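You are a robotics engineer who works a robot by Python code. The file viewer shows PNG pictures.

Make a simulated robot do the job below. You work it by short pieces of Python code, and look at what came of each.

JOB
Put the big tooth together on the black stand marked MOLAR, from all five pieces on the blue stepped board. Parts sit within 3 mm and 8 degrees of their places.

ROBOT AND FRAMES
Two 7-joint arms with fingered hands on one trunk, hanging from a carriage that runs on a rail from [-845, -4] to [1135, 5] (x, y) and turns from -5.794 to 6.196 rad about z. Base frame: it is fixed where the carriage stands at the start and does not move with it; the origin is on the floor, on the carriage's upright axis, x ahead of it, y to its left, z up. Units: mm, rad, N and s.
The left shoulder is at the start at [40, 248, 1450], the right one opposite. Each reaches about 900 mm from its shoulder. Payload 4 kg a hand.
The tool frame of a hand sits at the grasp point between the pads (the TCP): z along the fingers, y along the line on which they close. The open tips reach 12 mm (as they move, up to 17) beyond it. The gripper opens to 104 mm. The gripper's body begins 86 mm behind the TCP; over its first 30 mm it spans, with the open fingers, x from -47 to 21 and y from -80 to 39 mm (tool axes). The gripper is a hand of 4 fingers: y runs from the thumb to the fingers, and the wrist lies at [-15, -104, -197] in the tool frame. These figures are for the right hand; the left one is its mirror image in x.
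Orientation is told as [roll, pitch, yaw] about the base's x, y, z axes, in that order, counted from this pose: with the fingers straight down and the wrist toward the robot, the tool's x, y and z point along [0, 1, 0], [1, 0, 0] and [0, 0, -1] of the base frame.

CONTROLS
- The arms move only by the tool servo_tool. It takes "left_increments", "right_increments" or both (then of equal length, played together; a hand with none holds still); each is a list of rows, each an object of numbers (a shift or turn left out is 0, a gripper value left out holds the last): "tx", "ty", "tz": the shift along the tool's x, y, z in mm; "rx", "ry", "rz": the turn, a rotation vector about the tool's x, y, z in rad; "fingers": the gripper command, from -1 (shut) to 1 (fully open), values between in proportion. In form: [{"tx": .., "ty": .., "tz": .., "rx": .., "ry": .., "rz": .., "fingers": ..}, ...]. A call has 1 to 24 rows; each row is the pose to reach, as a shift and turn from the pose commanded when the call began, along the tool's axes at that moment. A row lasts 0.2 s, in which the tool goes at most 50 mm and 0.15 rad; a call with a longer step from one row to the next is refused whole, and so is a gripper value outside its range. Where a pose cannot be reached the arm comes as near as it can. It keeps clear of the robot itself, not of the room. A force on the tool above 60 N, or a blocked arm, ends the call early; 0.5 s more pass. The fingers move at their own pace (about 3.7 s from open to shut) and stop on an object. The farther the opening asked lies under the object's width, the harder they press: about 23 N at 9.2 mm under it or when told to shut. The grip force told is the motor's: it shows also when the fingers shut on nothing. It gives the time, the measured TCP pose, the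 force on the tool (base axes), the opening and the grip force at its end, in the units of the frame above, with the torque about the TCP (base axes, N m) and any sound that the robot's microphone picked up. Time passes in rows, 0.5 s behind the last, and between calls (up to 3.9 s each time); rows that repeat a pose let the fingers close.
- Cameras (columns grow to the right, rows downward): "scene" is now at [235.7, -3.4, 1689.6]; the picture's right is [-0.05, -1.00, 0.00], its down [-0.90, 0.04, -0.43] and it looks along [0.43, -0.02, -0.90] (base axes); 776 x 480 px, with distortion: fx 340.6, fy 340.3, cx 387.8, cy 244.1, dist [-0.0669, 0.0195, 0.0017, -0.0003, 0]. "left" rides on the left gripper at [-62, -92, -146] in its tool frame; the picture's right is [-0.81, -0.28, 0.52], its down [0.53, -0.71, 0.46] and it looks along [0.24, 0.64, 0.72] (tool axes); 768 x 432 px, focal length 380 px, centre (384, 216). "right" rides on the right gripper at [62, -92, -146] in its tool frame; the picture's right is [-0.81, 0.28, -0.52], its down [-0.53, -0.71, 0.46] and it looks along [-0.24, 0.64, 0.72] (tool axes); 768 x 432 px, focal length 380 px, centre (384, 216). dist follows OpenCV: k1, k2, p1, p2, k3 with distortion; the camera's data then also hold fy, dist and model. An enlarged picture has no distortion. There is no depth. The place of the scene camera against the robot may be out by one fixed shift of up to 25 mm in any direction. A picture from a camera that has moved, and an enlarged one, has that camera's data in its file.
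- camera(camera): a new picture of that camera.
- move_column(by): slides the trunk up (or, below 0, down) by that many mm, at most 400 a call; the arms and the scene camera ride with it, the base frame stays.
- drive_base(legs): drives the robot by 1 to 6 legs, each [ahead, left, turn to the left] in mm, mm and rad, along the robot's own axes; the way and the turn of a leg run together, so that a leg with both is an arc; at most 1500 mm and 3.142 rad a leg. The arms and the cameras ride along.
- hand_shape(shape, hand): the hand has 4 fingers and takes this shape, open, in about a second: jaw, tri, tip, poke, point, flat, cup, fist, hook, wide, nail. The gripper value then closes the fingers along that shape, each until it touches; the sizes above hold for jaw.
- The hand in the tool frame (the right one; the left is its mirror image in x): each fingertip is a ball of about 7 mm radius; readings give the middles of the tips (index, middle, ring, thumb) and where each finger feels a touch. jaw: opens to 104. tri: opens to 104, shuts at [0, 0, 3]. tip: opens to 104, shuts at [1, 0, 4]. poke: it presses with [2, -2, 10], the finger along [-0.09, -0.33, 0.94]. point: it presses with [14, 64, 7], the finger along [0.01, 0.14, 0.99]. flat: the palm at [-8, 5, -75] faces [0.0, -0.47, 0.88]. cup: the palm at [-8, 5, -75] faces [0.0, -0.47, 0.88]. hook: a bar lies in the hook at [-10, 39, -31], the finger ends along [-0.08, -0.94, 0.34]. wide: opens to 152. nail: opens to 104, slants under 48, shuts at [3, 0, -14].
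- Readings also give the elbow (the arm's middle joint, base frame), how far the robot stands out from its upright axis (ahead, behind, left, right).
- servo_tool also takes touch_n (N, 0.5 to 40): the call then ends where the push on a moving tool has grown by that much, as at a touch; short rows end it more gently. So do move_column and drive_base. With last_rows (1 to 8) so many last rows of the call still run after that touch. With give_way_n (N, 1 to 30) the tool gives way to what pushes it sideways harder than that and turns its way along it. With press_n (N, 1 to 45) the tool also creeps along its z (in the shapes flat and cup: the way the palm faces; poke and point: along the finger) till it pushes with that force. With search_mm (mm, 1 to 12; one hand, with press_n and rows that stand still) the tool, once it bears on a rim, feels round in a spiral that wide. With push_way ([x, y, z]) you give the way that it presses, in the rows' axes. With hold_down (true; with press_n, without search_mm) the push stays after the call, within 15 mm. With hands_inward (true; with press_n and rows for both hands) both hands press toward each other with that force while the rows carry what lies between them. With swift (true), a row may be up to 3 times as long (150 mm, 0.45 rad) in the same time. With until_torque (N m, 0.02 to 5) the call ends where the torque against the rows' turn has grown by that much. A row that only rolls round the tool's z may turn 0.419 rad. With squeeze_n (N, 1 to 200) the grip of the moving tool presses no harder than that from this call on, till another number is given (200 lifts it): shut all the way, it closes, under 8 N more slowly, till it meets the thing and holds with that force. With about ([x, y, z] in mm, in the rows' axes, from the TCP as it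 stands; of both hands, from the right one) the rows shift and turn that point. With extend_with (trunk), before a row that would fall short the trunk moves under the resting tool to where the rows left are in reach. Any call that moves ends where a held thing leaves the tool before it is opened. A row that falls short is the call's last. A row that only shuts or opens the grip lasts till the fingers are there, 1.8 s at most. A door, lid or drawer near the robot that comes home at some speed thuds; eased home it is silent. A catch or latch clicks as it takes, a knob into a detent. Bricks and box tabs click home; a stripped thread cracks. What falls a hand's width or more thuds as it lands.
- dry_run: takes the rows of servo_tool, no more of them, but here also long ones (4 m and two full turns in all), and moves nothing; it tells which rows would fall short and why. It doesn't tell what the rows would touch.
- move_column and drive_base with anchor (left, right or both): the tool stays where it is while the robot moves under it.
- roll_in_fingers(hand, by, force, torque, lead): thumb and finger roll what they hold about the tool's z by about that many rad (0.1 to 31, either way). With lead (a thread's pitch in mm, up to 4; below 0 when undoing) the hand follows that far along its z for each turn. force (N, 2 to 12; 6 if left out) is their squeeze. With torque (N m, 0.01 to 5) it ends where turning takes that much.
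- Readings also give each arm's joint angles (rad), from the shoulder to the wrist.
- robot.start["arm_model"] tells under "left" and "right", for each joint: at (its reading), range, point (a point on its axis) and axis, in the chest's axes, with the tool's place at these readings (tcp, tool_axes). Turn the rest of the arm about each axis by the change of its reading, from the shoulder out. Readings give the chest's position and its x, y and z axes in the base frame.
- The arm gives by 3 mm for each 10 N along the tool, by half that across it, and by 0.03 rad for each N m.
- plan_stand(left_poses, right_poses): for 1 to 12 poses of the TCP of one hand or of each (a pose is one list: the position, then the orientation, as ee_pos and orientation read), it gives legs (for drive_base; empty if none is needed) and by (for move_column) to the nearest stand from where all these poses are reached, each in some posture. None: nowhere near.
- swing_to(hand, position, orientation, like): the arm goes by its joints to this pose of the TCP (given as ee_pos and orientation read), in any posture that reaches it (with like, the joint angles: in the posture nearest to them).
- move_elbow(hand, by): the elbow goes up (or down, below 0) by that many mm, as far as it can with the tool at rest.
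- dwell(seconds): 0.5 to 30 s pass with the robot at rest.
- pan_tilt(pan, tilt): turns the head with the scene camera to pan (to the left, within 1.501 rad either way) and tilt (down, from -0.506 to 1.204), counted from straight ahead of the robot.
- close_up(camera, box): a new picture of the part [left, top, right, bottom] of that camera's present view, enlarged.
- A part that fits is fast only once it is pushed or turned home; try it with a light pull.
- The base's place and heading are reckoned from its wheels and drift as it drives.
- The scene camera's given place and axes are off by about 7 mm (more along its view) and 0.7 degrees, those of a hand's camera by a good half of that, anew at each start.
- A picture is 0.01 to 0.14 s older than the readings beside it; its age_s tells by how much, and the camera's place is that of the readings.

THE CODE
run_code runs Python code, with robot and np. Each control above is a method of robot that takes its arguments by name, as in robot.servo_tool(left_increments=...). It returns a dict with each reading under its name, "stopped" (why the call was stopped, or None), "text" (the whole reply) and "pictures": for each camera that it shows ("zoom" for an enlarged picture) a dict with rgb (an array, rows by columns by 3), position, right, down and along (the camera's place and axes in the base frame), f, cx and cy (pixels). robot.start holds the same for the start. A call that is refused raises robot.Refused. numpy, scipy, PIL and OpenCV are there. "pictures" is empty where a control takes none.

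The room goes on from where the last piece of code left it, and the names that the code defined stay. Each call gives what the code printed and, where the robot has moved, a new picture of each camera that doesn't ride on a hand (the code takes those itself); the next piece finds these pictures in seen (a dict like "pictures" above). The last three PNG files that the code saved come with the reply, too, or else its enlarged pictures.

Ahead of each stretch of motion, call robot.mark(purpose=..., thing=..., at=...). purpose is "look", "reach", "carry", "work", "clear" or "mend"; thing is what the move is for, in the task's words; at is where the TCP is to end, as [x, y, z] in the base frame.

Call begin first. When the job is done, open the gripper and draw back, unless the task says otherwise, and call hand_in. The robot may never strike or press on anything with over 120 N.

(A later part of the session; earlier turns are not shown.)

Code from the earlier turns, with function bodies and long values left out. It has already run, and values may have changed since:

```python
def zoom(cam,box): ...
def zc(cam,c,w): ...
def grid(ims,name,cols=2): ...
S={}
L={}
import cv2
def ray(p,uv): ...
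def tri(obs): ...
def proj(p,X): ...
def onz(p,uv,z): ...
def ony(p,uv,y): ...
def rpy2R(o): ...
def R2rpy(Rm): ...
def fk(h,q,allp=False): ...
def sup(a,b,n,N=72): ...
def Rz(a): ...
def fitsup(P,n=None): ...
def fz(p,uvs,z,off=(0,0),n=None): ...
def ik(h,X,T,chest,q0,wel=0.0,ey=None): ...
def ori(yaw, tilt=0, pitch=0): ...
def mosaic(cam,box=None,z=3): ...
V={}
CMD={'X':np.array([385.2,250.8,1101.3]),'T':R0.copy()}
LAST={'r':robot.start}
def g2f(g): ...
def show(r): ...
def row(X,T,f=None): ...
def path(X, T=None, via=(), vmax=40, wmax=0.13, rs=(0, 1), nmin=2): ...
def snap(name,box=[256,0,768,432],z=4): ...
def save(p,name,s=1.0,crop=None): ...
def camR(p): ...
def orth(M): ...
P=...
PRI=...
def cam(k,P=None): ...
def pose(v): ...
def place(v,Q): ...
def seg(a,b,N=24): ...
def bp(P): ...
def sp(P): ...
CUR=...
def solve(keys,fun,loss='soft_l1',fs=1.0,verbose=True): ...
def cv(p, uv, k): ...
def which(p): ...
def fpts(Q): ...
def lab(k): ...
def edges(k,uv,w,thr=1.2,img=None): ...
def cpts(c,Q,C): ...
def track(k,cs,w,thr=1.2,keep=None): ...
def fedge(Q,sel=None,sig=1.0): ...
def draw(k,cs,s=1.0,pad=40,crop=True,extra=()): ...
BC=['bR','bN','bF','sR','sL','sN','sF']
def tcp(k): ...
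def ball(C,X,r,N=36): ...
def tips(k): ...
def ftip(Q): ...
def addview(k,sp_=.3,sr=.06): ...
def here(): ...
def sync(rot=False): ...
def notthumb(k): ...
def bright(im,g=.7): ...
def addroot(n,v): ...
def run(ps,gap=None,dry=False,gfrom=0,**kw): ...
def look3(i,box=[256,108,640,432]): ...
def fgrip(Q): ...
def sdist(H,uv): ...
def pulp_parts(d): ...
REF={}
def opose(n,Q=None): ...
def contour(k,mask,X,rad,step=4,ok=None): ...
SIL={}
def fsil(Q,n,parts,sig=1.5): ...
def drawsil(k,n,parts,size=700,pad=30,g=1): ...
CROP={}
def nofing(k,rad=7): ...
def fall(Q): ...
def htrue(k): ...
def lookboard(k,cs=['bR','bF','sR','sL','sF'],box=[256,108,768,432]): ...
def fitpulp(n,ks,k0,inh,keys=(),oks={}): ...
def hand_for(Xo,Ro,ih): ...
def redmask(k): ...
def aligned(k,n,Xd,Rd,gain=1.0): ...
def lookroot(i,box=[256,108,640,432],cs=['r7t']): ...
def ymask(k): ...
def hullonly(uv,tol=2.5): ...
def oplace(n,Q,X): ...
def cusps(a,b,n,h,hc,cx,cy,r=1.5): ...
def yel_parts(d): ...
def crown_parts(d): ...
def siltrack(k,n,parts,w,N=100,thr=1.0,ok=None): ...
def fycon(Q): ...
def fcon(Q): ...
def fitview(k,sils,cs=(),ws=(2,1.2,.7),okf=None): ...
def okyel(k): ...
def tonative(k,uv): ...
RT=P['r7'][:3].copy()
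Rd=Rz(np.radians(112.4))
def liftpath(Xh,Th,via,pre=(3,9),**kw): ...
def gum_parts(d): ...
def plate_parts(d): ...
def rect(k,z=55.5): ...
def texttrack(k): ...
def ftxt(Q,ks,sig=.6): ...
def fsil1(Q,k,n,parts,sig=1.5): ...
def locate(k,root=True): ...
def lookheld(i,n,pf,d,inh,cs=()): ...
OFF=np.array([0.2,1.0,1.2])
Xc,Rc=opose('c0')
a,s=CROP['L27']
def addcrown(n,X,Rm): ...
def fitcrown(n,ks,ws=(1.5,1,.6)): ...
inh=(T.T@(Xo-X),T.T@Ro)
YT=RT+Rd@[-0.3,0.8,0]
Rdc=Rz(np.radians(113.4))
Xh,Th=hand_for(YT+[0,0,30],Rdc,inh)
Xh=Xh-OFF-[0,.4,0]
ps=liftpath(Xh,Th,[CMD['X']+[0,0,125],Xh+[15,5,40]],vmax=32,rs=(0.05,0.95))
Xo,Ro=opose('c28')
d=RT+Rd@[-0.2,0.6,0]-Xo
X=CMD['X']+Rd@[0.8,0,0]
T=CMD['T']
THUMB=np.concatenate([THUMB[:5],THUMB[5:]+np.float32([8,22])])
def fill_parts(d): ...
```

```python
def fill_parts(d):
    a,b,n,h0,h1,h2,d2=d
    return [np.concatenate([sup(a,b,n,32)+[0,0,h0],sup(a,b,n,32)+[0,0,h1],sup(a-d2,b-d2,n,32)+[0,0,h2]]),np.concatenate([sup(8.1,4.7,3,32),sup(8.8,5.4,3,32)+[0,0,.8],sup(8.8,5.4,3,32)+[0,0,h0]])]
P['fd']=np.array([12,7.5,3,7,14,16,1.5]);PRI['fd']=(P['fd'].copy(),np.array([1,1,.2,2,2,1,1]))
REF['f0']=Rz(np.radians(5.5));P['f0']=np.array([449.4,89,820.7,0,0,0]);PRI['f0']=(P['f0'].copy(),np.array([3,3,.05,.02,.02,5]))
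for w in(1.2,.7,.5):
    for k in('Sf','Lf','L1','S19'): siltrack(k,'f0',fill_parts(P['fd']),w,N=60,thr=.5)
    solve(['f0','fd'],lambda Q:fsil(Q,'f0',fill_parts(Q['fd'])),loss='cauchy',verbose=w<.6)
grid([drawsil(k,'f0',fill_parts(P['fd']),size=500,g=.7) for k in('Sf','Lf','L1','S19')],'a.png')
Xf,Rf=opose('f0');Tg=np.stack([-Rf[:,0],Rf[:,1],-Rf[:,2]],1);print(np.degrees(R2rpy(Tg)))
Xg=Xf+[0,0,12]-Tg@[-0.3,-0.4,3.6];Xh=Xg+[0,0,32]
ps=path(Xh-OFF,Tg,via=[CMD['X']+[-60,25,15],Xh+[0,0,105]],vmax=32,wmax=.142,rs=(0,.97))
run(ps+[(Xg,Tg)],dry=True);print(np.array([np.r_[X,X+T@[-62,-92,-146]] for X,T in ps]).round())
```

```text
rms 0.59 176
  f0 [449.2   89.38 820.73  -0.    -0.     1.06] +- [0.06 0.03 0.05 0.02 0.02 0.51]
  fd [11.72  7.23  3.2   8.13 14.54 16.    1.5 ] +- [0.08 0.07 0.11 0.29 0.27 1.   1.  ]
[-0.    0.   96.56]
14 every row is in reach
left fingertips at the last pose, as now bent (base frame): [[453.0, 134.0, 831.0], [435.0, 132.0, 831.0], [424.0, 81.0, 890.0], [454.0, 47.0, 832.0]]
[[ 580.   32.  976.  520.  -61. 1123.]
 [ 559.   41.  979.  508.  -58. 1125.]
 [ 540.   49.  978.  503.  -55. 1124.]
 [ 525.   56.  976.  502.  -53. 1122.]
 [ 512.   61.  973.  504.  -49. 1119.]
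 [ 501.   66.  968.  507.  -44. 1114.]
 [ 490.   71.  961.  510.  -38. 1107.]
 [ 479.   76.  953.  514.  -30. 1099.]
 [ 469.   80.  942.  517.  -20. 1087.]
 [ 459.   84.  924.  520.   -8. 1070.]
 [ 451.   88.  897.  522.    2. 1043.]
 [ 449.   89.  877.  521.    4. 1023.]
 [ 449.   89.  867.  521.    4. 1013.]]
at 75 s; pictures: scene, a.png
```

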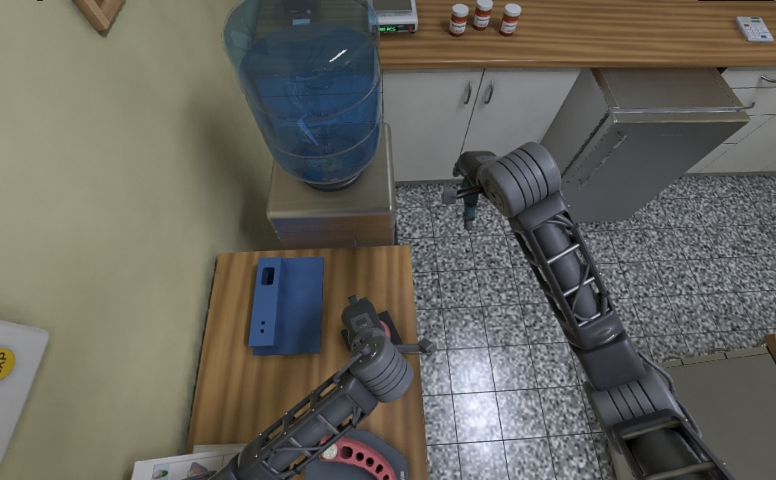

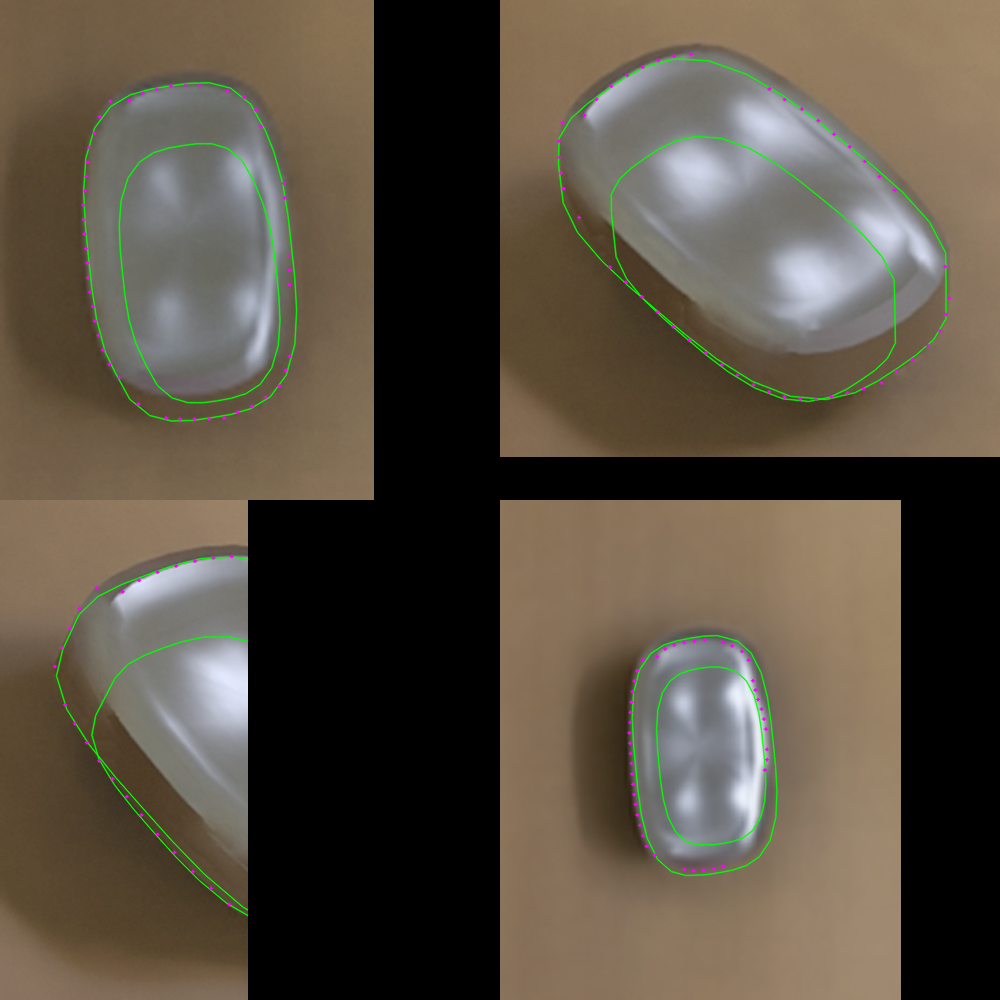

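```python
robot.mark(purpose='reach',thing='grey filling piece',at=Xg.round(1).tolist())
show(robot.hand_shape(shape='tip',hand='left'))
r=run(ps,gap=34)
sync()
snap('L31',[256,0,768,432],4);addview('L31',1.2,.12)
V['S31']=zc('scene',(372,338),100);P['vS31']=P['vS19'].copy();PRI['vS31']=(P['vS19'].copy(),np.array([1,1,1,.05,.05,.05]))
save(draw('L31',BC,.6,crop=False,extra=[oplace('f0',P,np.concatenate(fill_parts(P['fd']))[:64:2])]),'a.png');save(V['S31'],'b.png')
```

```text
t 76.1 stopped: None
 pos [591.2, 29.2, 973.9] meas-cmd [ 0.69  1.56 -0.26] rot err deg [ 0.01 -0.18 -0.06]
 F [-0.2, 0.2, -0.7] M [-0.02, -0.01, -0.03] gap 91.6 grip 0.0 tips [[-2.1, 58.2, 1.5], [9.3, -4.4, -45.0], [25.1, -7.3, -54.9], [-0.2, -58.8, 1.0]]
 q [0.082, 0.194, -0.916, 1.883, -0.442, -1.604, 1.272] elbow [284.6, 286.2, 1130.5] out [666.0, 94.0, 356.0, 412.0] chest [196.9, 1.2, 1450.2]
t 79.2 stopped: None
 pos [449.0, 89.6, 865.1] meas-cmd [ 0.34  0.86 -2.03] rot err deg [-0.   -0.46 -0.07]
 F [0.3, -0.5, 0.8] M [0.01, -0.02, 0.0] gap 33.2 grip 0.2 tips [[0.0, 24.3, 4.2], [9.0, -4.3, -47.0], [25.1, -7.3, -54.9], [0.7, -25.0, 2.5]]
 q [-0.213, -0.023, -0.733, 1.607, -0.602, -1.943, 2.365] elbow [190.1, 221.0, 1130.2] out [666.0, 94.0, 316.0, 412.0] chest [196.2, 1.2, 1451.4]
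 + left joints allow a turn about the tool's z of [3.491, -0.349]
settled [448.37  88.52 866.16] minus cmd [-0.29 -0.22 -0.97] [ 0.1  -0.3  -0.02]
at 79 s; pictures: scene, a.png, b.png
```

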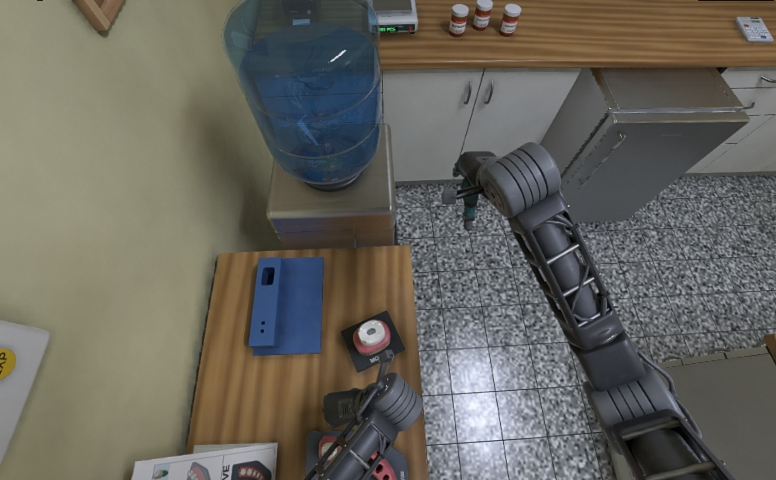

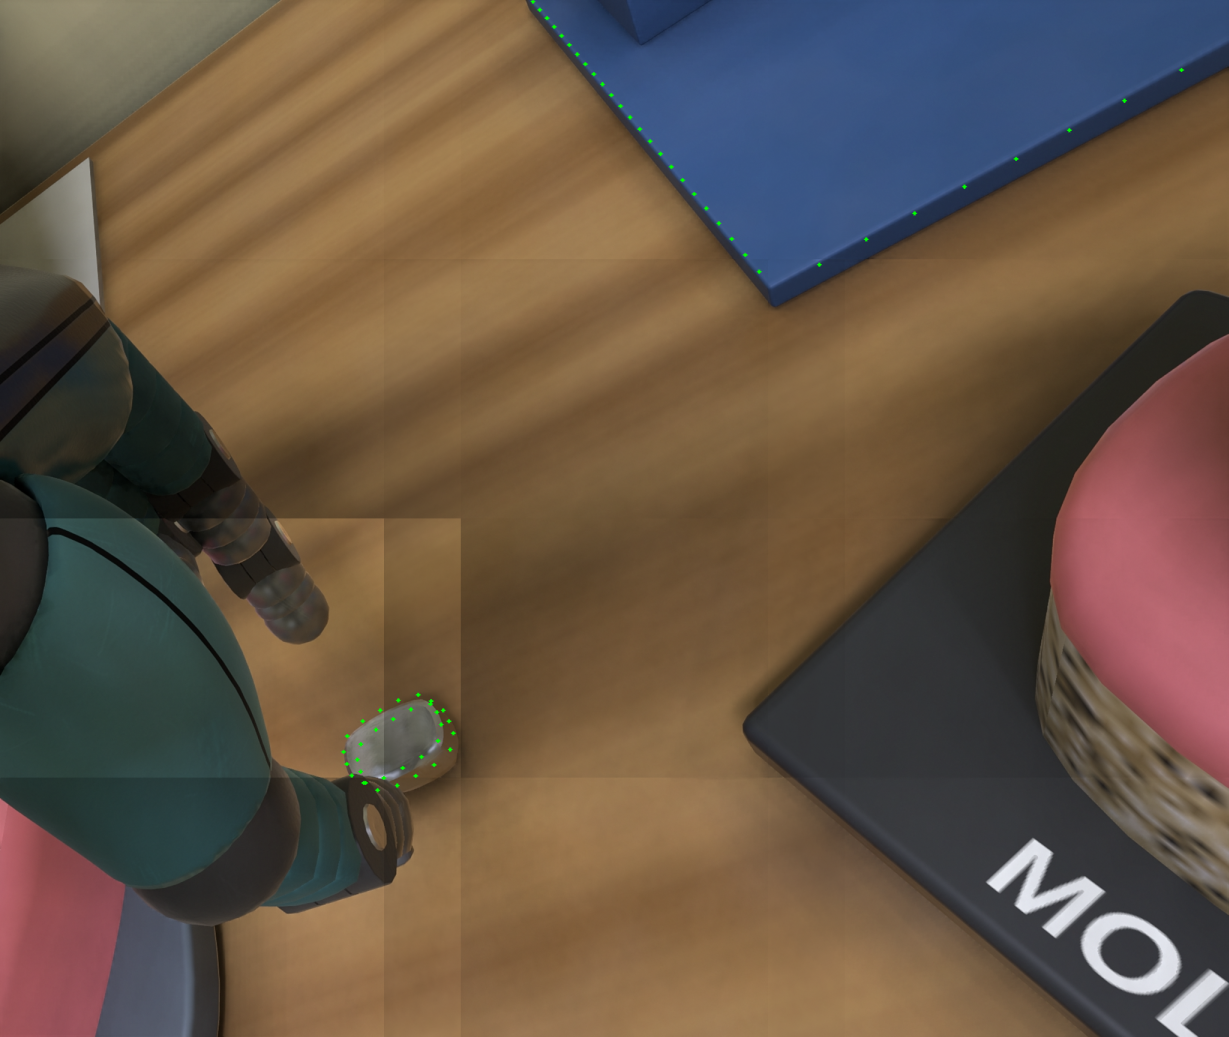

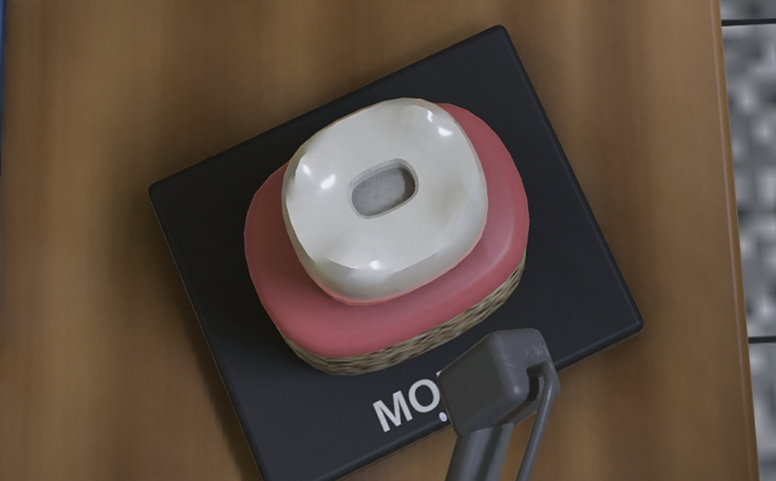

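```python
G=gum_parts(P['gd']);PL=plate_parts(P['pd']);k='L31'
for w in(2,1,.6):
    siltrack(k,'gum',G,w,thr=2);siltrack(k,'Plate',PL,w,N=120,thr=4);track(k,['bR','bN'],w*5)
    solve(['v'+k],lambda Q:fsil1(Q,k,'gum',G)+fsil1(Q,k,'Plate',PL,2)+fedge(Q,lambda kk,c:kk==k,1.5),loss='cauchy',verbose=w<.7)
print('true-cmd',htrue(k)[0]-CMD['X'])
V['L31z']=zc('left',(420,310),100);P['vL31z']=P['vL31']
locate('S31',root=False);fitcrown('c30',['L30','S31']);print(Rd.T@(P['c30'][:3]-RT),oplace('c30',P,np.array([0,0,35.])))
grid([drawsil('L31z','f0',fill_parts(P['fd']),size=700,g=.7,pad=60),cv2.resize(bright(V['L31z']['rgb'][:,160:610],.7),None,fx=1.6,fy=1.6),drawsil('S31','c30',crown_parts(P['cd']),size=600),draw('S31',['c30h'],600,extra=[oplace('c30',P,sup(9.3,5.9,3,40)+[0,0,35-8])])],'a.png')
```

```text
rms 0.5 52
  vL31 [ 0.29 -0.07 -0.13 -0.06 -0.1  -0.06] +- [0.24 0.43 0.31 0.1  0.09 0.04]
true-cmd [ 0.34 -0.36 -1.31]
rms 0.33 125
  vS31 [-1.03  0.18 -0.36  0.02  0.01 -0.08] +- [0.57 0.58 0.68 0.04 0.04 0.05]
rms 0.63 233
  c30 [587.84  26.58 910.22   0.12   0.62   0.07] +- [0.08 0.07 0.13 0.16 0.16 0.31]
[-1.19  1.14  0.68] [588.22  26.51 945.22]
at 79 s; pictures: a.png
```

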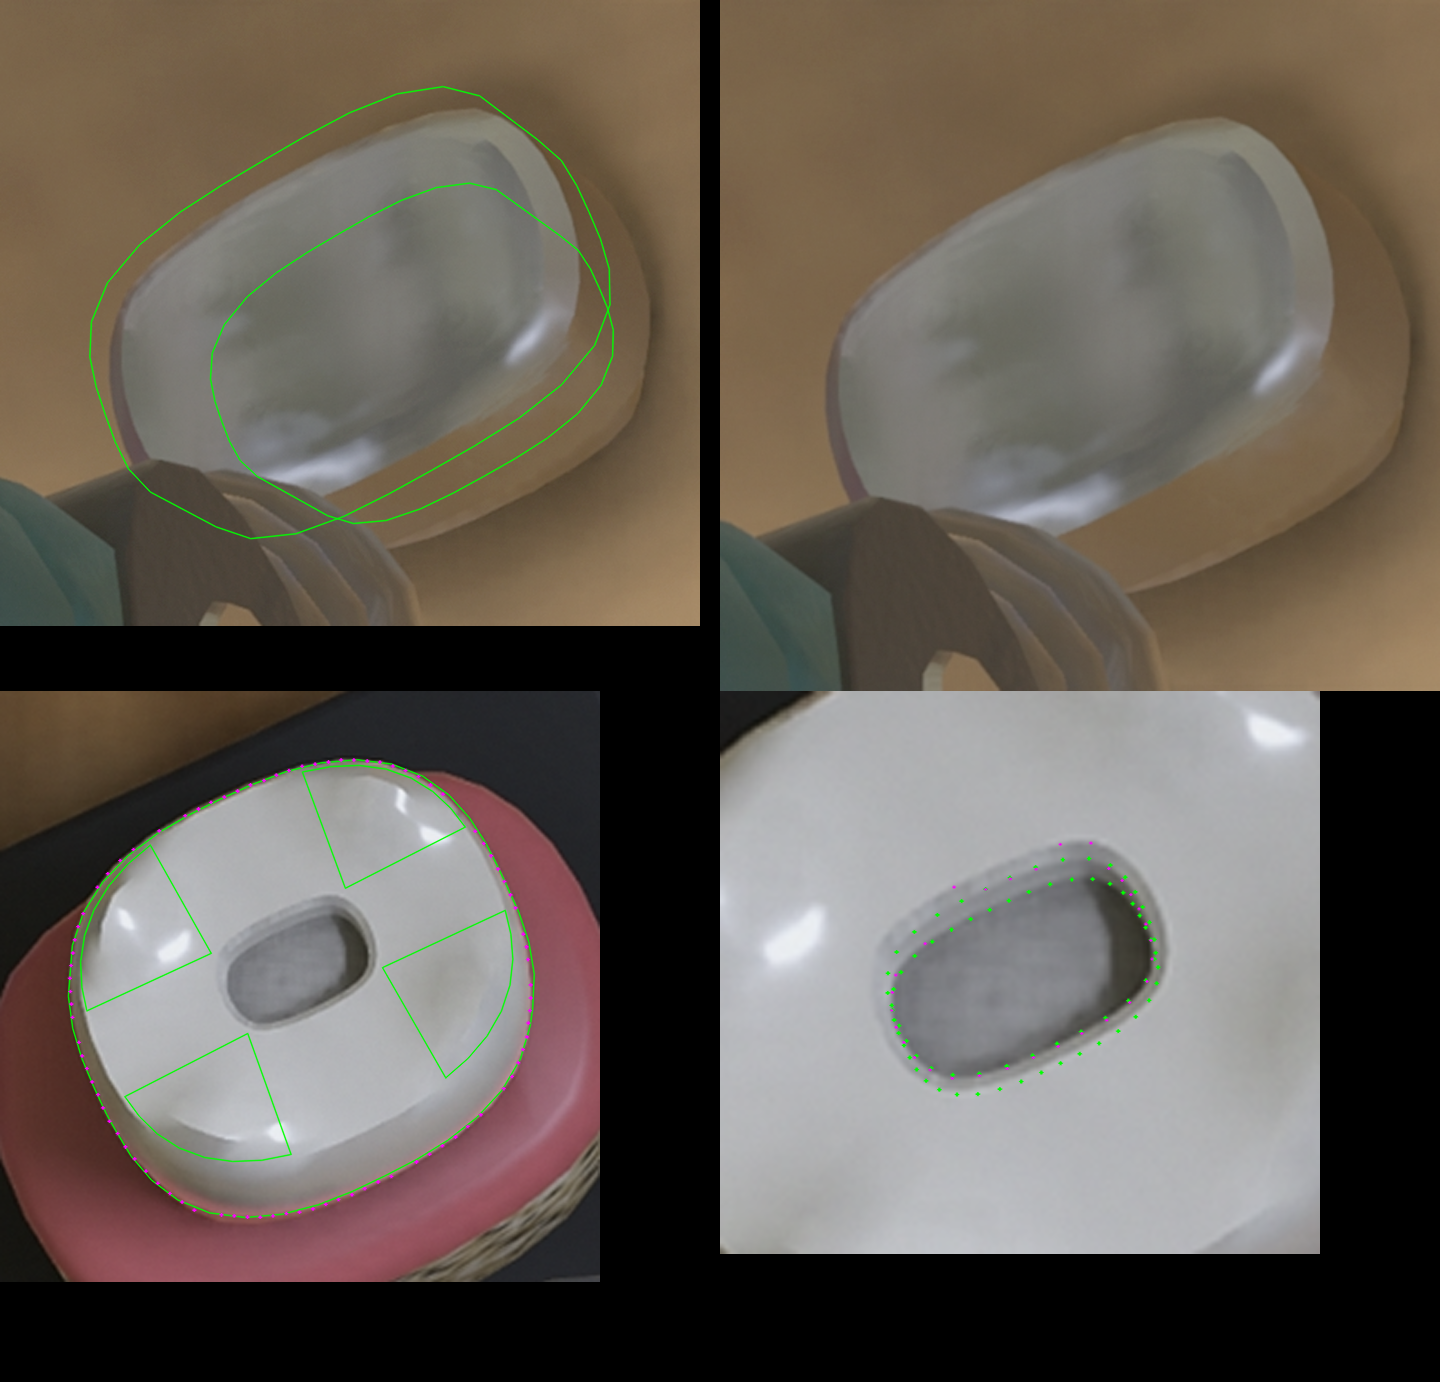

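```python
SIL['L31z','f0']=(np.array([(850,492),(832,440),(826,385),(838,320),(870,285),(950,225),(1050,165),(1140,130),(1215,118),(1255,133),(1335,190),(1378,235),(1405,295),(1411,345),(1400,425),(1370,475),(1290,530),(1200,572),(1135,592)])-[720,0]+.5)/1.6-.5+[160,0]
SIL['Lf','f0']=(np.array([(849,205),(860,155),(900,115),(970,80),(1030,70),(1090,85),(1180,145),(1270,220),(1340,300),(1365,360),(1362,430),(1325,490),(1250,530),(1180,542),(1110,522),(1020,455),(935,370),(875,280)])-[725,0]+.5)/2.5-.5+[230,100]
SIL['L1','f0']=(np.array([(530,789),(450,797),(370,830),(325,868),(283,950),(295,1010),(350,1100),(440,1200),(530,1285)])-[0,700]+.5)/2.5-.5+[1830,980]
SIL['Sf','f0']=(np.array([(1060,772),(1130,783),(1175,830),(1200,920),(1212,1020),(1212,1130),(1195,1230),(1130,1283),(1050,1292),(970,1268),(918,1180),(899,1050),(896,950),(910,855),(965,795)])-[725,700]+.5)/4-.5+[310,150]
SIL.pop(('S19','f0'))
P['fd']=np.array([12,7.5,3,7,12.5,14.8,1.5]);PRI['fd']=(P['fd'].copy(),np.array([1,1,.2,2,2,2,1]))
solve(['f0','fd'],lambda Q:fsil(Q,'f0',fill_parts(Q['fd'])),loss='soft_l1')
grid([drawsil(k,'f0',fill_parts(P['fd']),size=500,g=.7) for k in('Sf','Lf','L1','L31z','S19')],'a.png',3)
```

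```text
rms 1.4 74
  f0 [449.92  88.43 820.7   -0.     0.    -1.16] +- [0.04 0.04 0.05 0.02 0.02 0.62]
  fd [11.69  7.3   3.01  4.46 14.46 14.8   1.5 ] +- [0.08 0.11 0.11 0.26 0.19 2.   1.  ]
at 79 s; pictures: a.png
```

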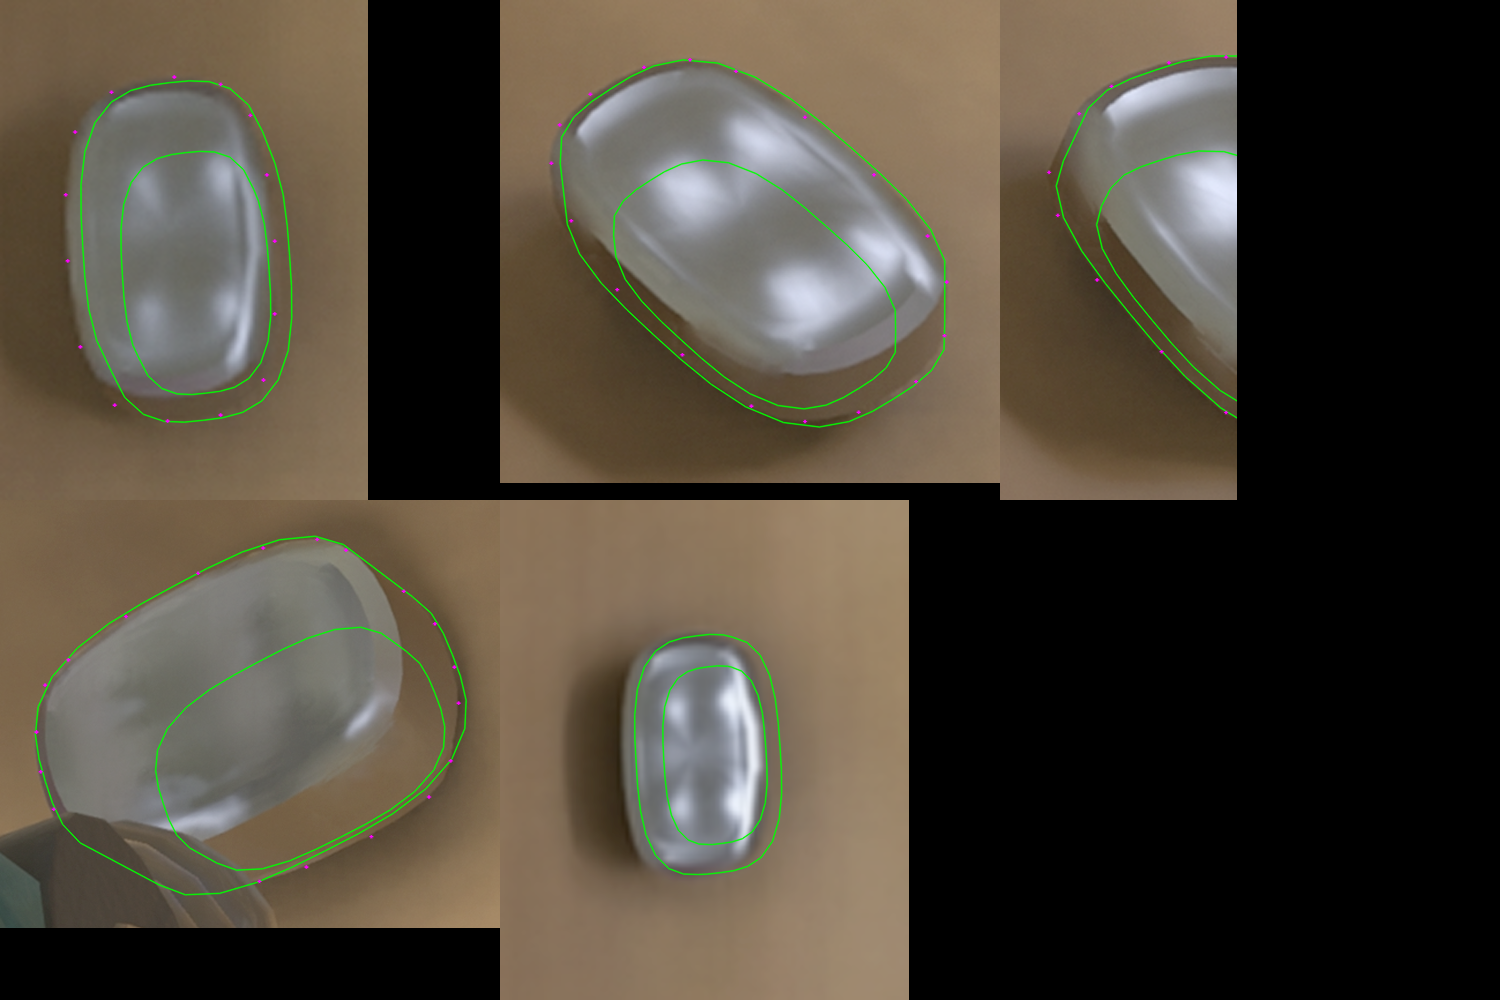

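```python
print(V['L31z']['position'],V['L31']['position'])
PRI['vL31z']=(P['vL31'].copy(),np.array([1.2,1.2,.5,.1,.1,.1]))
P['fd']=np.array([12,7.5,3,7,13.5,16,1.5])
solve(['f0','fd','vL31z'],lambda Q:fsil(Q,'f0',fill_parts(Q['fd'])),loss='soft_l1')
print('true-cmd',htrue('L31z')[0]-CMD['X'])
grid([drawsil(k,'f0',fill_parts(P['fd']),size=500,g=.7) for k in('Sf','Lf','L1','L31z','S19')],'a.png',3)
grid([drawsil('L31','Plate',gum_parts(P['gd'])+plate_parts(P['pd']),size=800),draw('L31',['bR','bN'],800)],'b.png')
```

```text
[ 520.2    3.8 1011.3] [ 520.2    3.8 1011.3]
rms 0.83 80
  f0 [449.57  89.11 820.71   0.     0.    -0.97] +- [0.08 0.06 0.05 0.02 0.02 0.51]
  fd [11.9   7.49  3.01  7.26 15.12 16.32  0.4 ] +- [0.09 0.09 0.09 0.33 0.35 0.59 0.28]
  vL31z [-0.1   0.97  0.43  0.   -0.05 -0.07] +- [0.38 0.41 0.46 0.09 0.1  0.1 ]
true-cmd [-0.15  0.83 -0.61]
at 79 s; pictures: a.png, b.png
```

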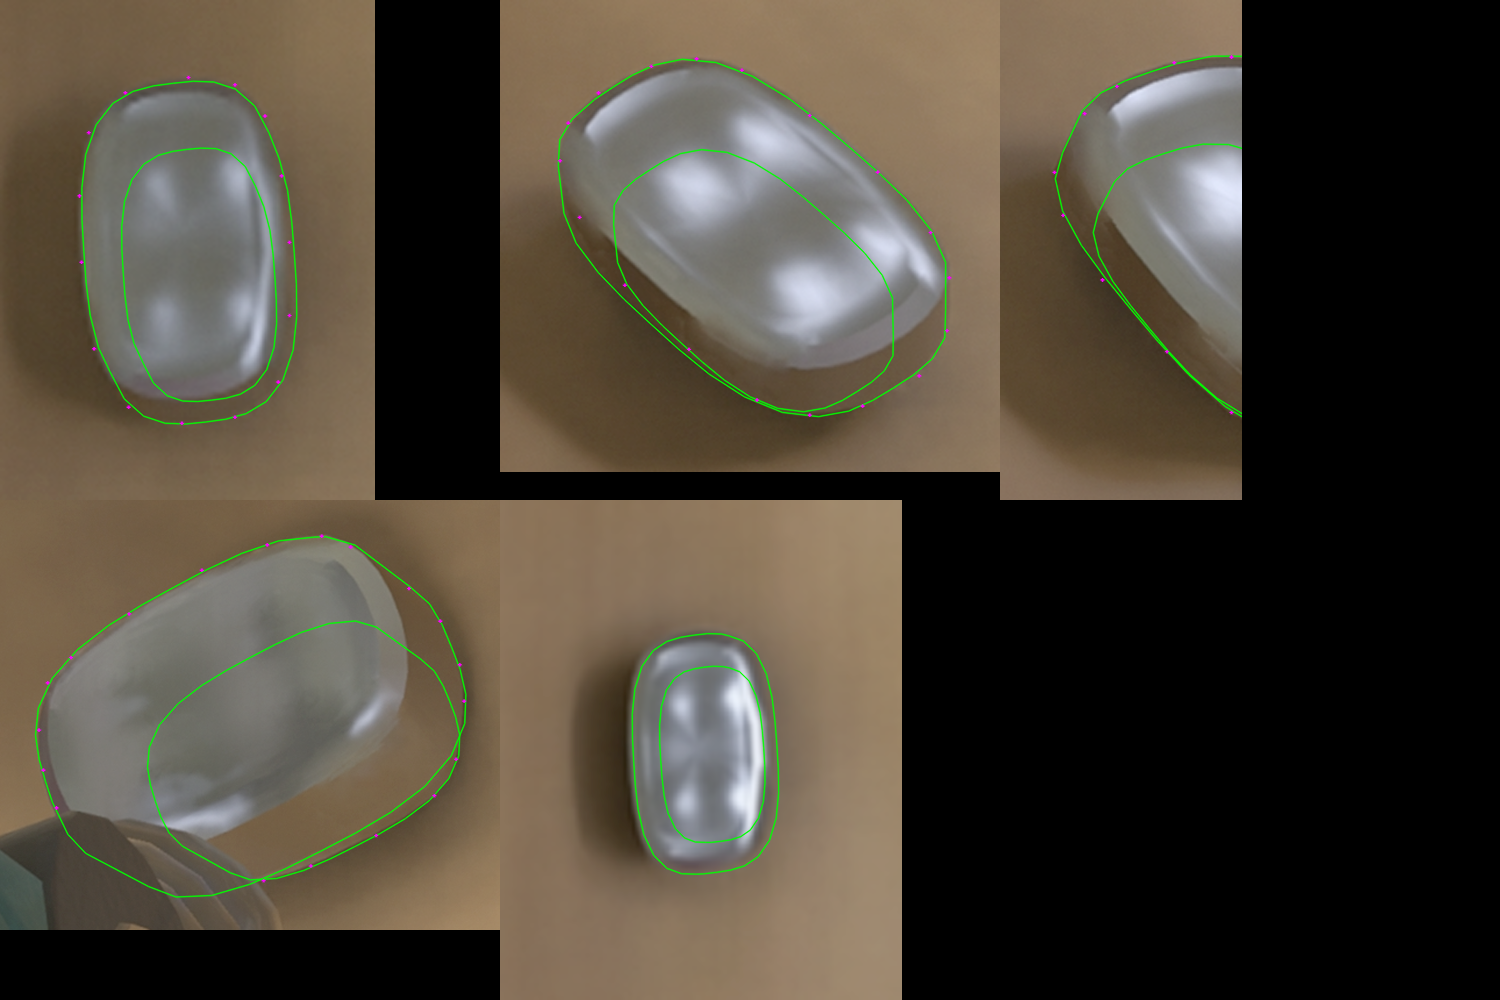

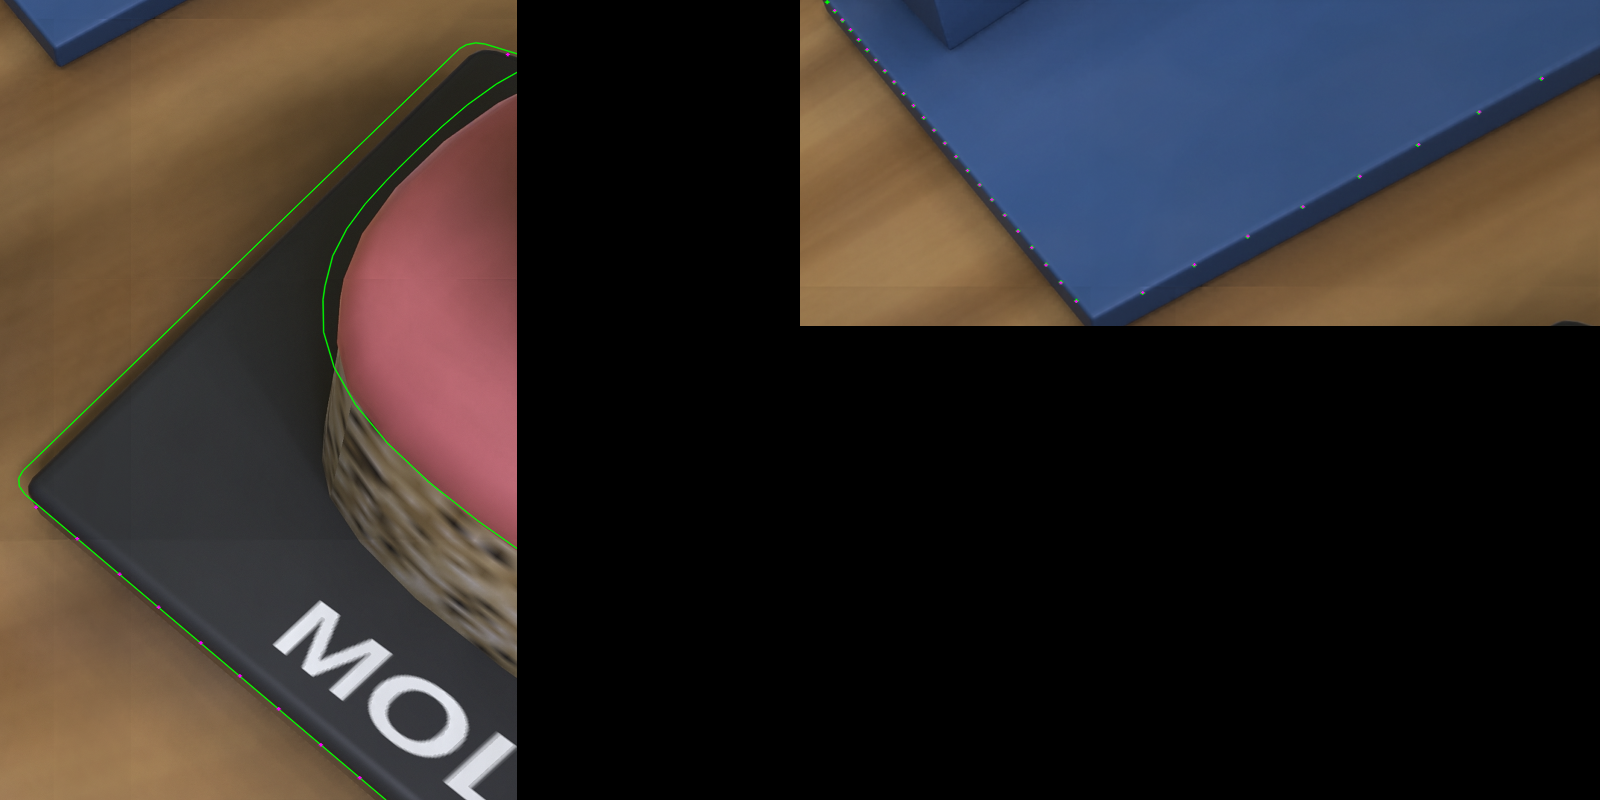

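```python
k='L31';P['vL31']=np.array([-0.3,2,0,0,0,0.]);addview('L31',2,.15);P['vL31']=np.array([-0.3,2,0,0,0,0.])
for w in(2,1,.6):
    siltrack(k,'gum',G,w,thr=2);siltrack(k,'Plate',PL,w,N=120,thr=1.5);track(k,['bR','bN'],w*7)
    solve(['v'+k],lambda Q:fsil1(Q,k,'gum',G)+fsil1(Q,k,'Plate',PL,2)+fedge(Q,lambda kk,c:kk==k,3),loss='soft_l1',verbose=w<.7)
print('true-cmd',htrue(k)[0]-CMD['X'],[e.round(1) for e in fedge(P,lambda kk,c:kk==k)])
PRI['vL31z']=(P['vL31'].copy(),np.array([.3,.3,.3,.03,.03,.03]))
solve(['f0','fd','vL31z'],lambda Q:fsil(Q,'f0',fill_parts(Q['fd'])),loss='soft_l1')
print('true-cmd',htrue('L31z')[0]-CMD['X'])
grid([drawsil('L31','Plate',gum_parts(P['gd'])+plate_parts(P['pd']),size=600),draw('L31',['bR','bN'],600)]+[drawsil(k,'f0',fill_parts(P['fd']),size=500,g=.7) for k in('Sf','Lf','L31z','S19')],'a.png',3)
```

```text
rms 0.67 62
  vL31 [-0.03  0.68  1.26  0.14  0.05 -0.11] +- [0.25 0.24 0.29 0.08 0.09 0.04]
true-cmd [-0.28  0.96  0.57] [array([-2.3, -2. , -1.6, -1.6, -1.2, -1. , -1.1, -1. , -0.6, -0.5, -0.1, -0.1,  0.1,  0.1,  0.2,  0.4,  0.4,  0.4,  0.6,  0.8,  0.9,  1.1,  0.9,
        1.4])]
rms 0.82 80
  f0 [449.46  89.18 820.72   0.     0.    -0.95] +- [0.07 0.06 0.05 0.02 0.02 0.5 ]
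  fd [11.94  7.48  2.99  7.5  15.34 16.58  0.41] +- [0.08 0.09 0.09 0.3  0.34 0.58 0.28]
  vL31z [ 0.29  0.21  1.1   0.13  0.04 -0.11] +- [0.15 0.16 0.27 0.03 0.03 0.03]
true-cmd [0.07 0.45 0.37]
at 79 s; pictures: a.png
```

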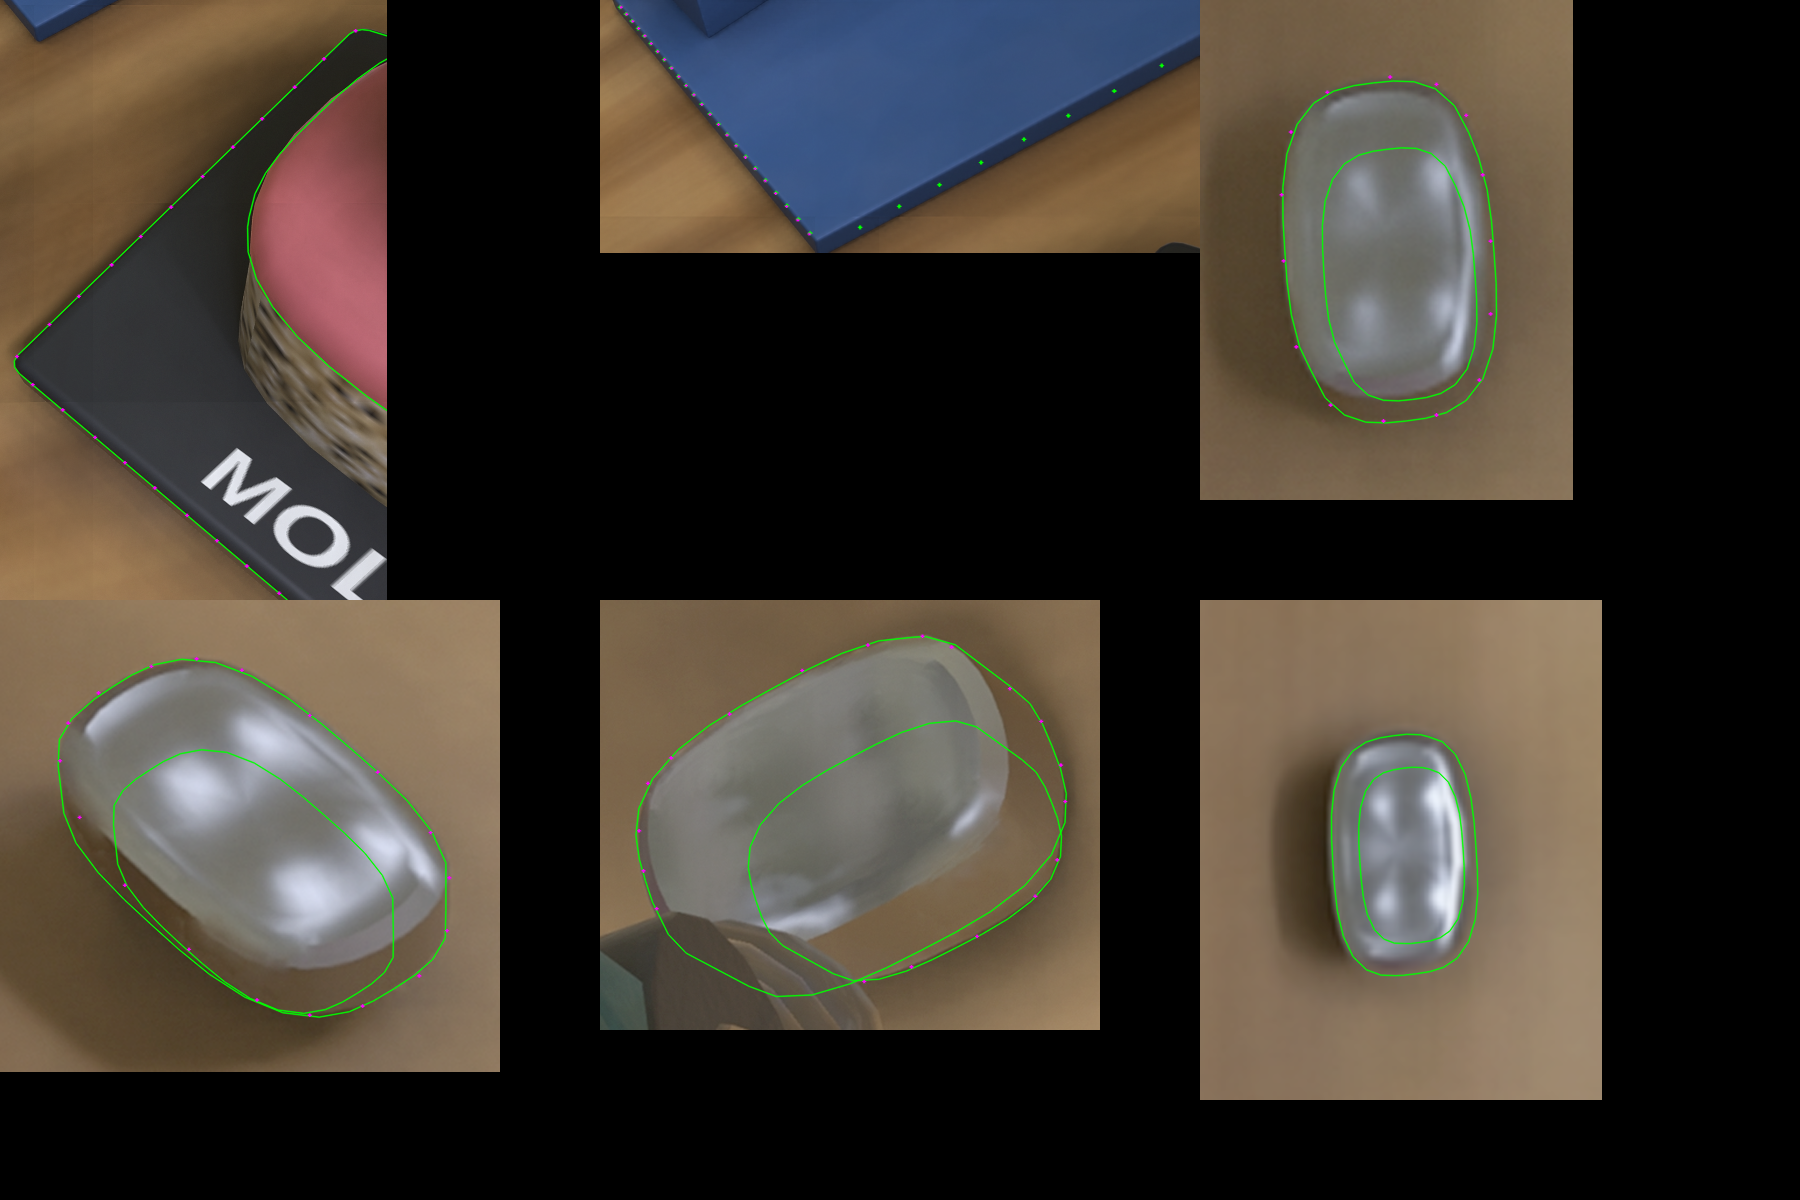

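```python
Tg=ori(95.2);Xf,Rf=opose('f0');Xg=np.array([449.45,89.1,833.0])-Tg@[-0.2,-0.4,3.5]
r=run(path(Xg-[0,0.5,0.5],Tg,vmax=14))
sync()
def snapz(k,c=(400,295),w=128):
    V[k]=zc('left',c,w);V[k]['rd']=LAST['r']
def locfill(k):
    snap(k,[256,0,768,432],4);addview(k,1.5,.12);P['v'+k]=np.array([0,.8,1,0,0,0.])
    for w in(3,2,1,.6):
        siltrack(k,'Plate',PL,w,N=160,thr=1.5)
        solve(['v'+k],lambda Q:fsil1(Q,k,'Plate',PL,2),loss='soft_l1',verbose=w<.7)
    snapz(k+'z');P['v'+k+'z']=P['v'+k].copy()
locfill('L32')
X,T=htrue('L32');print(X,X-Xg,X-CMD['X'])
print('tips in filling frame',(X+np.array(r['left_fingertips'])[[0,3]]@T.T-Xf)@Rf)
grid([drawsil('L32z','f0',fill_parts(P['fd']),size=800,g=.7,pad=150),drawsil('L32','Plate',PL,size=600)],'a.png')
```

```text
t 80.5 stopped: None
 pos [451.2, 91.2, 834.3] meas-cmd [ 1.99  2.22 -1.7 ] rot err deg [ 0.13 -0.22 -0.03]
 F [0.1, -0.3, 0.3] M [0.01, 0.01, -0.01] gap 33.2 grip 0.2 tips [[0.0, 24.3, 4.2], [9.0, -4.3, -47.0], [25.1, -7.3, -54.9], [0.7, -25.0, 2.5]]
 q [-0.194, -0.035, -0.724, 1.496, -0.595, -1.857, 2.386] elbow [195.4, 216.3, 1130.7] out [666.0, 94.0, 315.0, 412.0] chest [196.2, 1.2, 1451.4]
 + left joints allow a turn about the tool's z of [3.491, -0.349]
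settled [450.55  89.01 835.4 ] minus cmd [ 1.34  0.03 -0.6 ] [ 0.06 -0.16 -0.17]
rms 0.97 30
  vL32 [-0.6   1.17  0.56  0.05 -0.04  0.11] +- [0.3  0.65 1.39 0.12 0.11 0.08]
[449.89  90.16 835.98] [ 0.67  0.68 -0.52] [ 0.67  1.18 -0.02]
tips in filling frame [[  0.26  25.25  11.1 ]
 [  0.07 -24.05  12.72]]
at 81 s; pictures: scene, a.png
```

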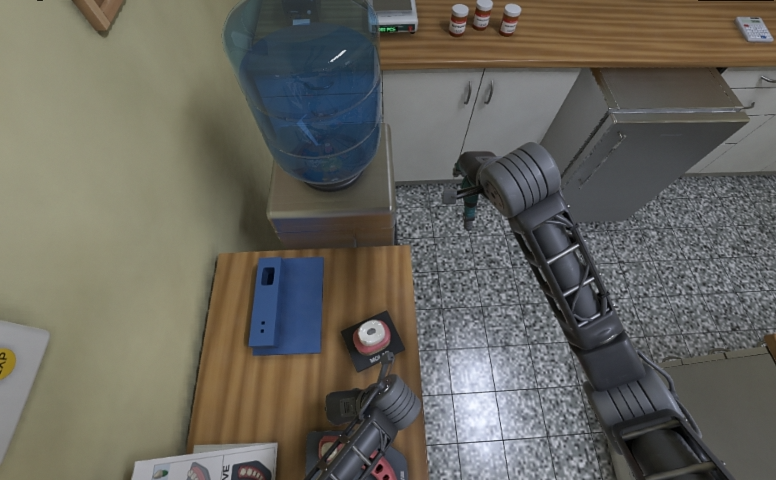

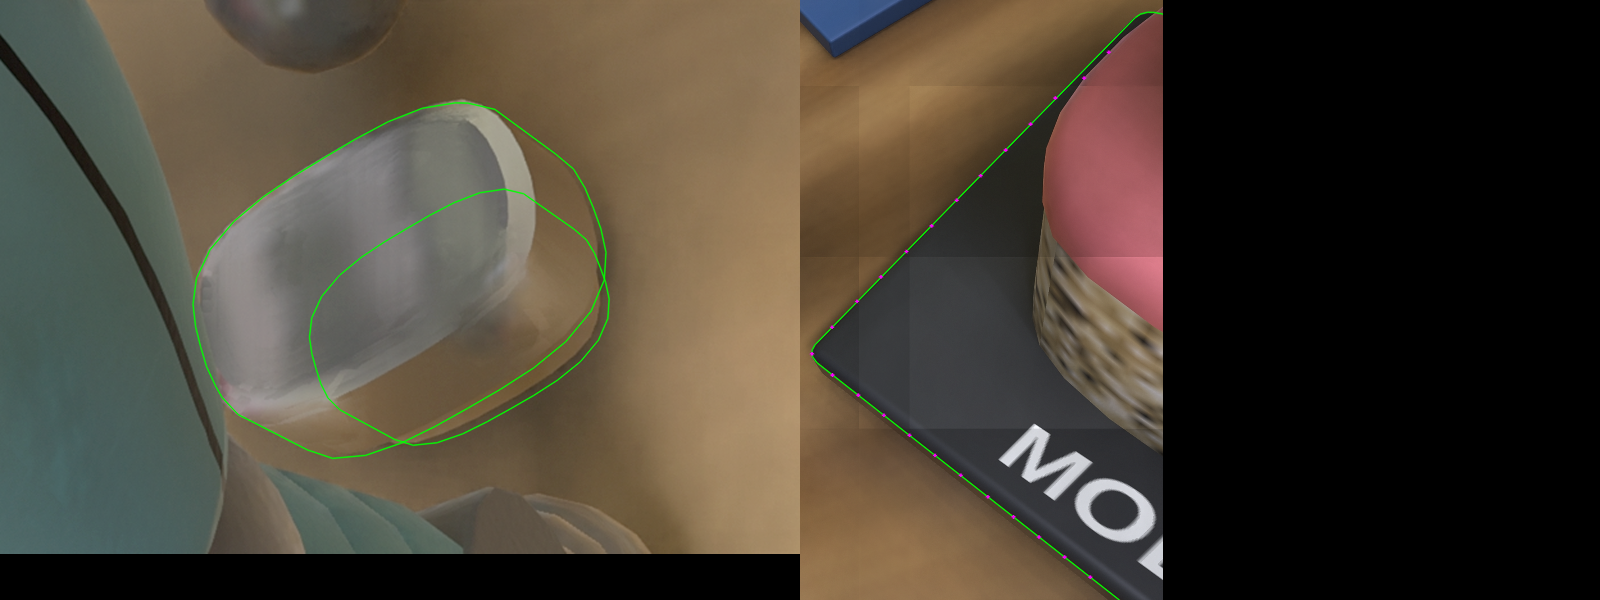

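```python
r=run([(CMD['X']+[-0.3,-0.6,0.2],Tg)]*7,gap=0,squeeze_n=5)
sync()
locfill('L33')
X,T=htrue('L33');print(X,X-Xg,X-CMD['X'])
print('tips in filling frame',(X+np.array(r['left_fingertips'])[[0,3]]@T.T-Xf)@Rf)
grid([drawsil('L33z','f0',fill_parts(P['fd']),size=800,g=.7,pad=150),bright(V['L33z']['rgb'],.7)],'a.png')
```

```text
t 83.1 stopped: None
 pos [449.7, 88.3, 834.2] meas-cmd [ 0.79 -0.08 -2.  ] rot err deg [ 0.02 -0.23 -0.03]
 F [0.7, 0.3, 0.4] M [0.0, 0.02, -0.01] gap 7.3 grip 5.4 tips [[-1.5, 11.9, 4.8], [9.6, -3.2, -56.9], [25.3, -5.4, -64.0], [-0.3, -12.3, 3.0]]
 q [-0.195, -0.037, -0.726, 1.497, -0.597, -1.859, 2.388] elbow [195.4, 216.3, 1130.7] out [666.0, 94.0, 315.0, 412.0] chest [196.2, 1.2, 1451.4]
 + left_mean force [-0.24, -0.01, 0.54]
 + left_touch [[-0.3, 7.1, 3.6], None, None, [-0.1, -7.6, 3.2]]
 + left joints allow a turn about the tool's z of [3.491, -0.349]
settled [449.98  87.94 835.87] minus cmd [ 1.07 -0.44 -0.33] [ 0.01 -0.2  -0.05]
rms 1.41 32
  vL33 [-1.09 -0.7   4.26  0.07 -0.08  0.06] +- [0.31 0.47 0.92 0.12 0.11 0.09]
[449.01  87.36 840.14] [-0.2  -2.12  3.64] [ 0.1  -1.02  3.94]
tips in filling frame [[  0.8   10.14  14.64]
 [ -0.14 -14.07  16.41]]
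at 83 s; pictures: scene, a.png
```

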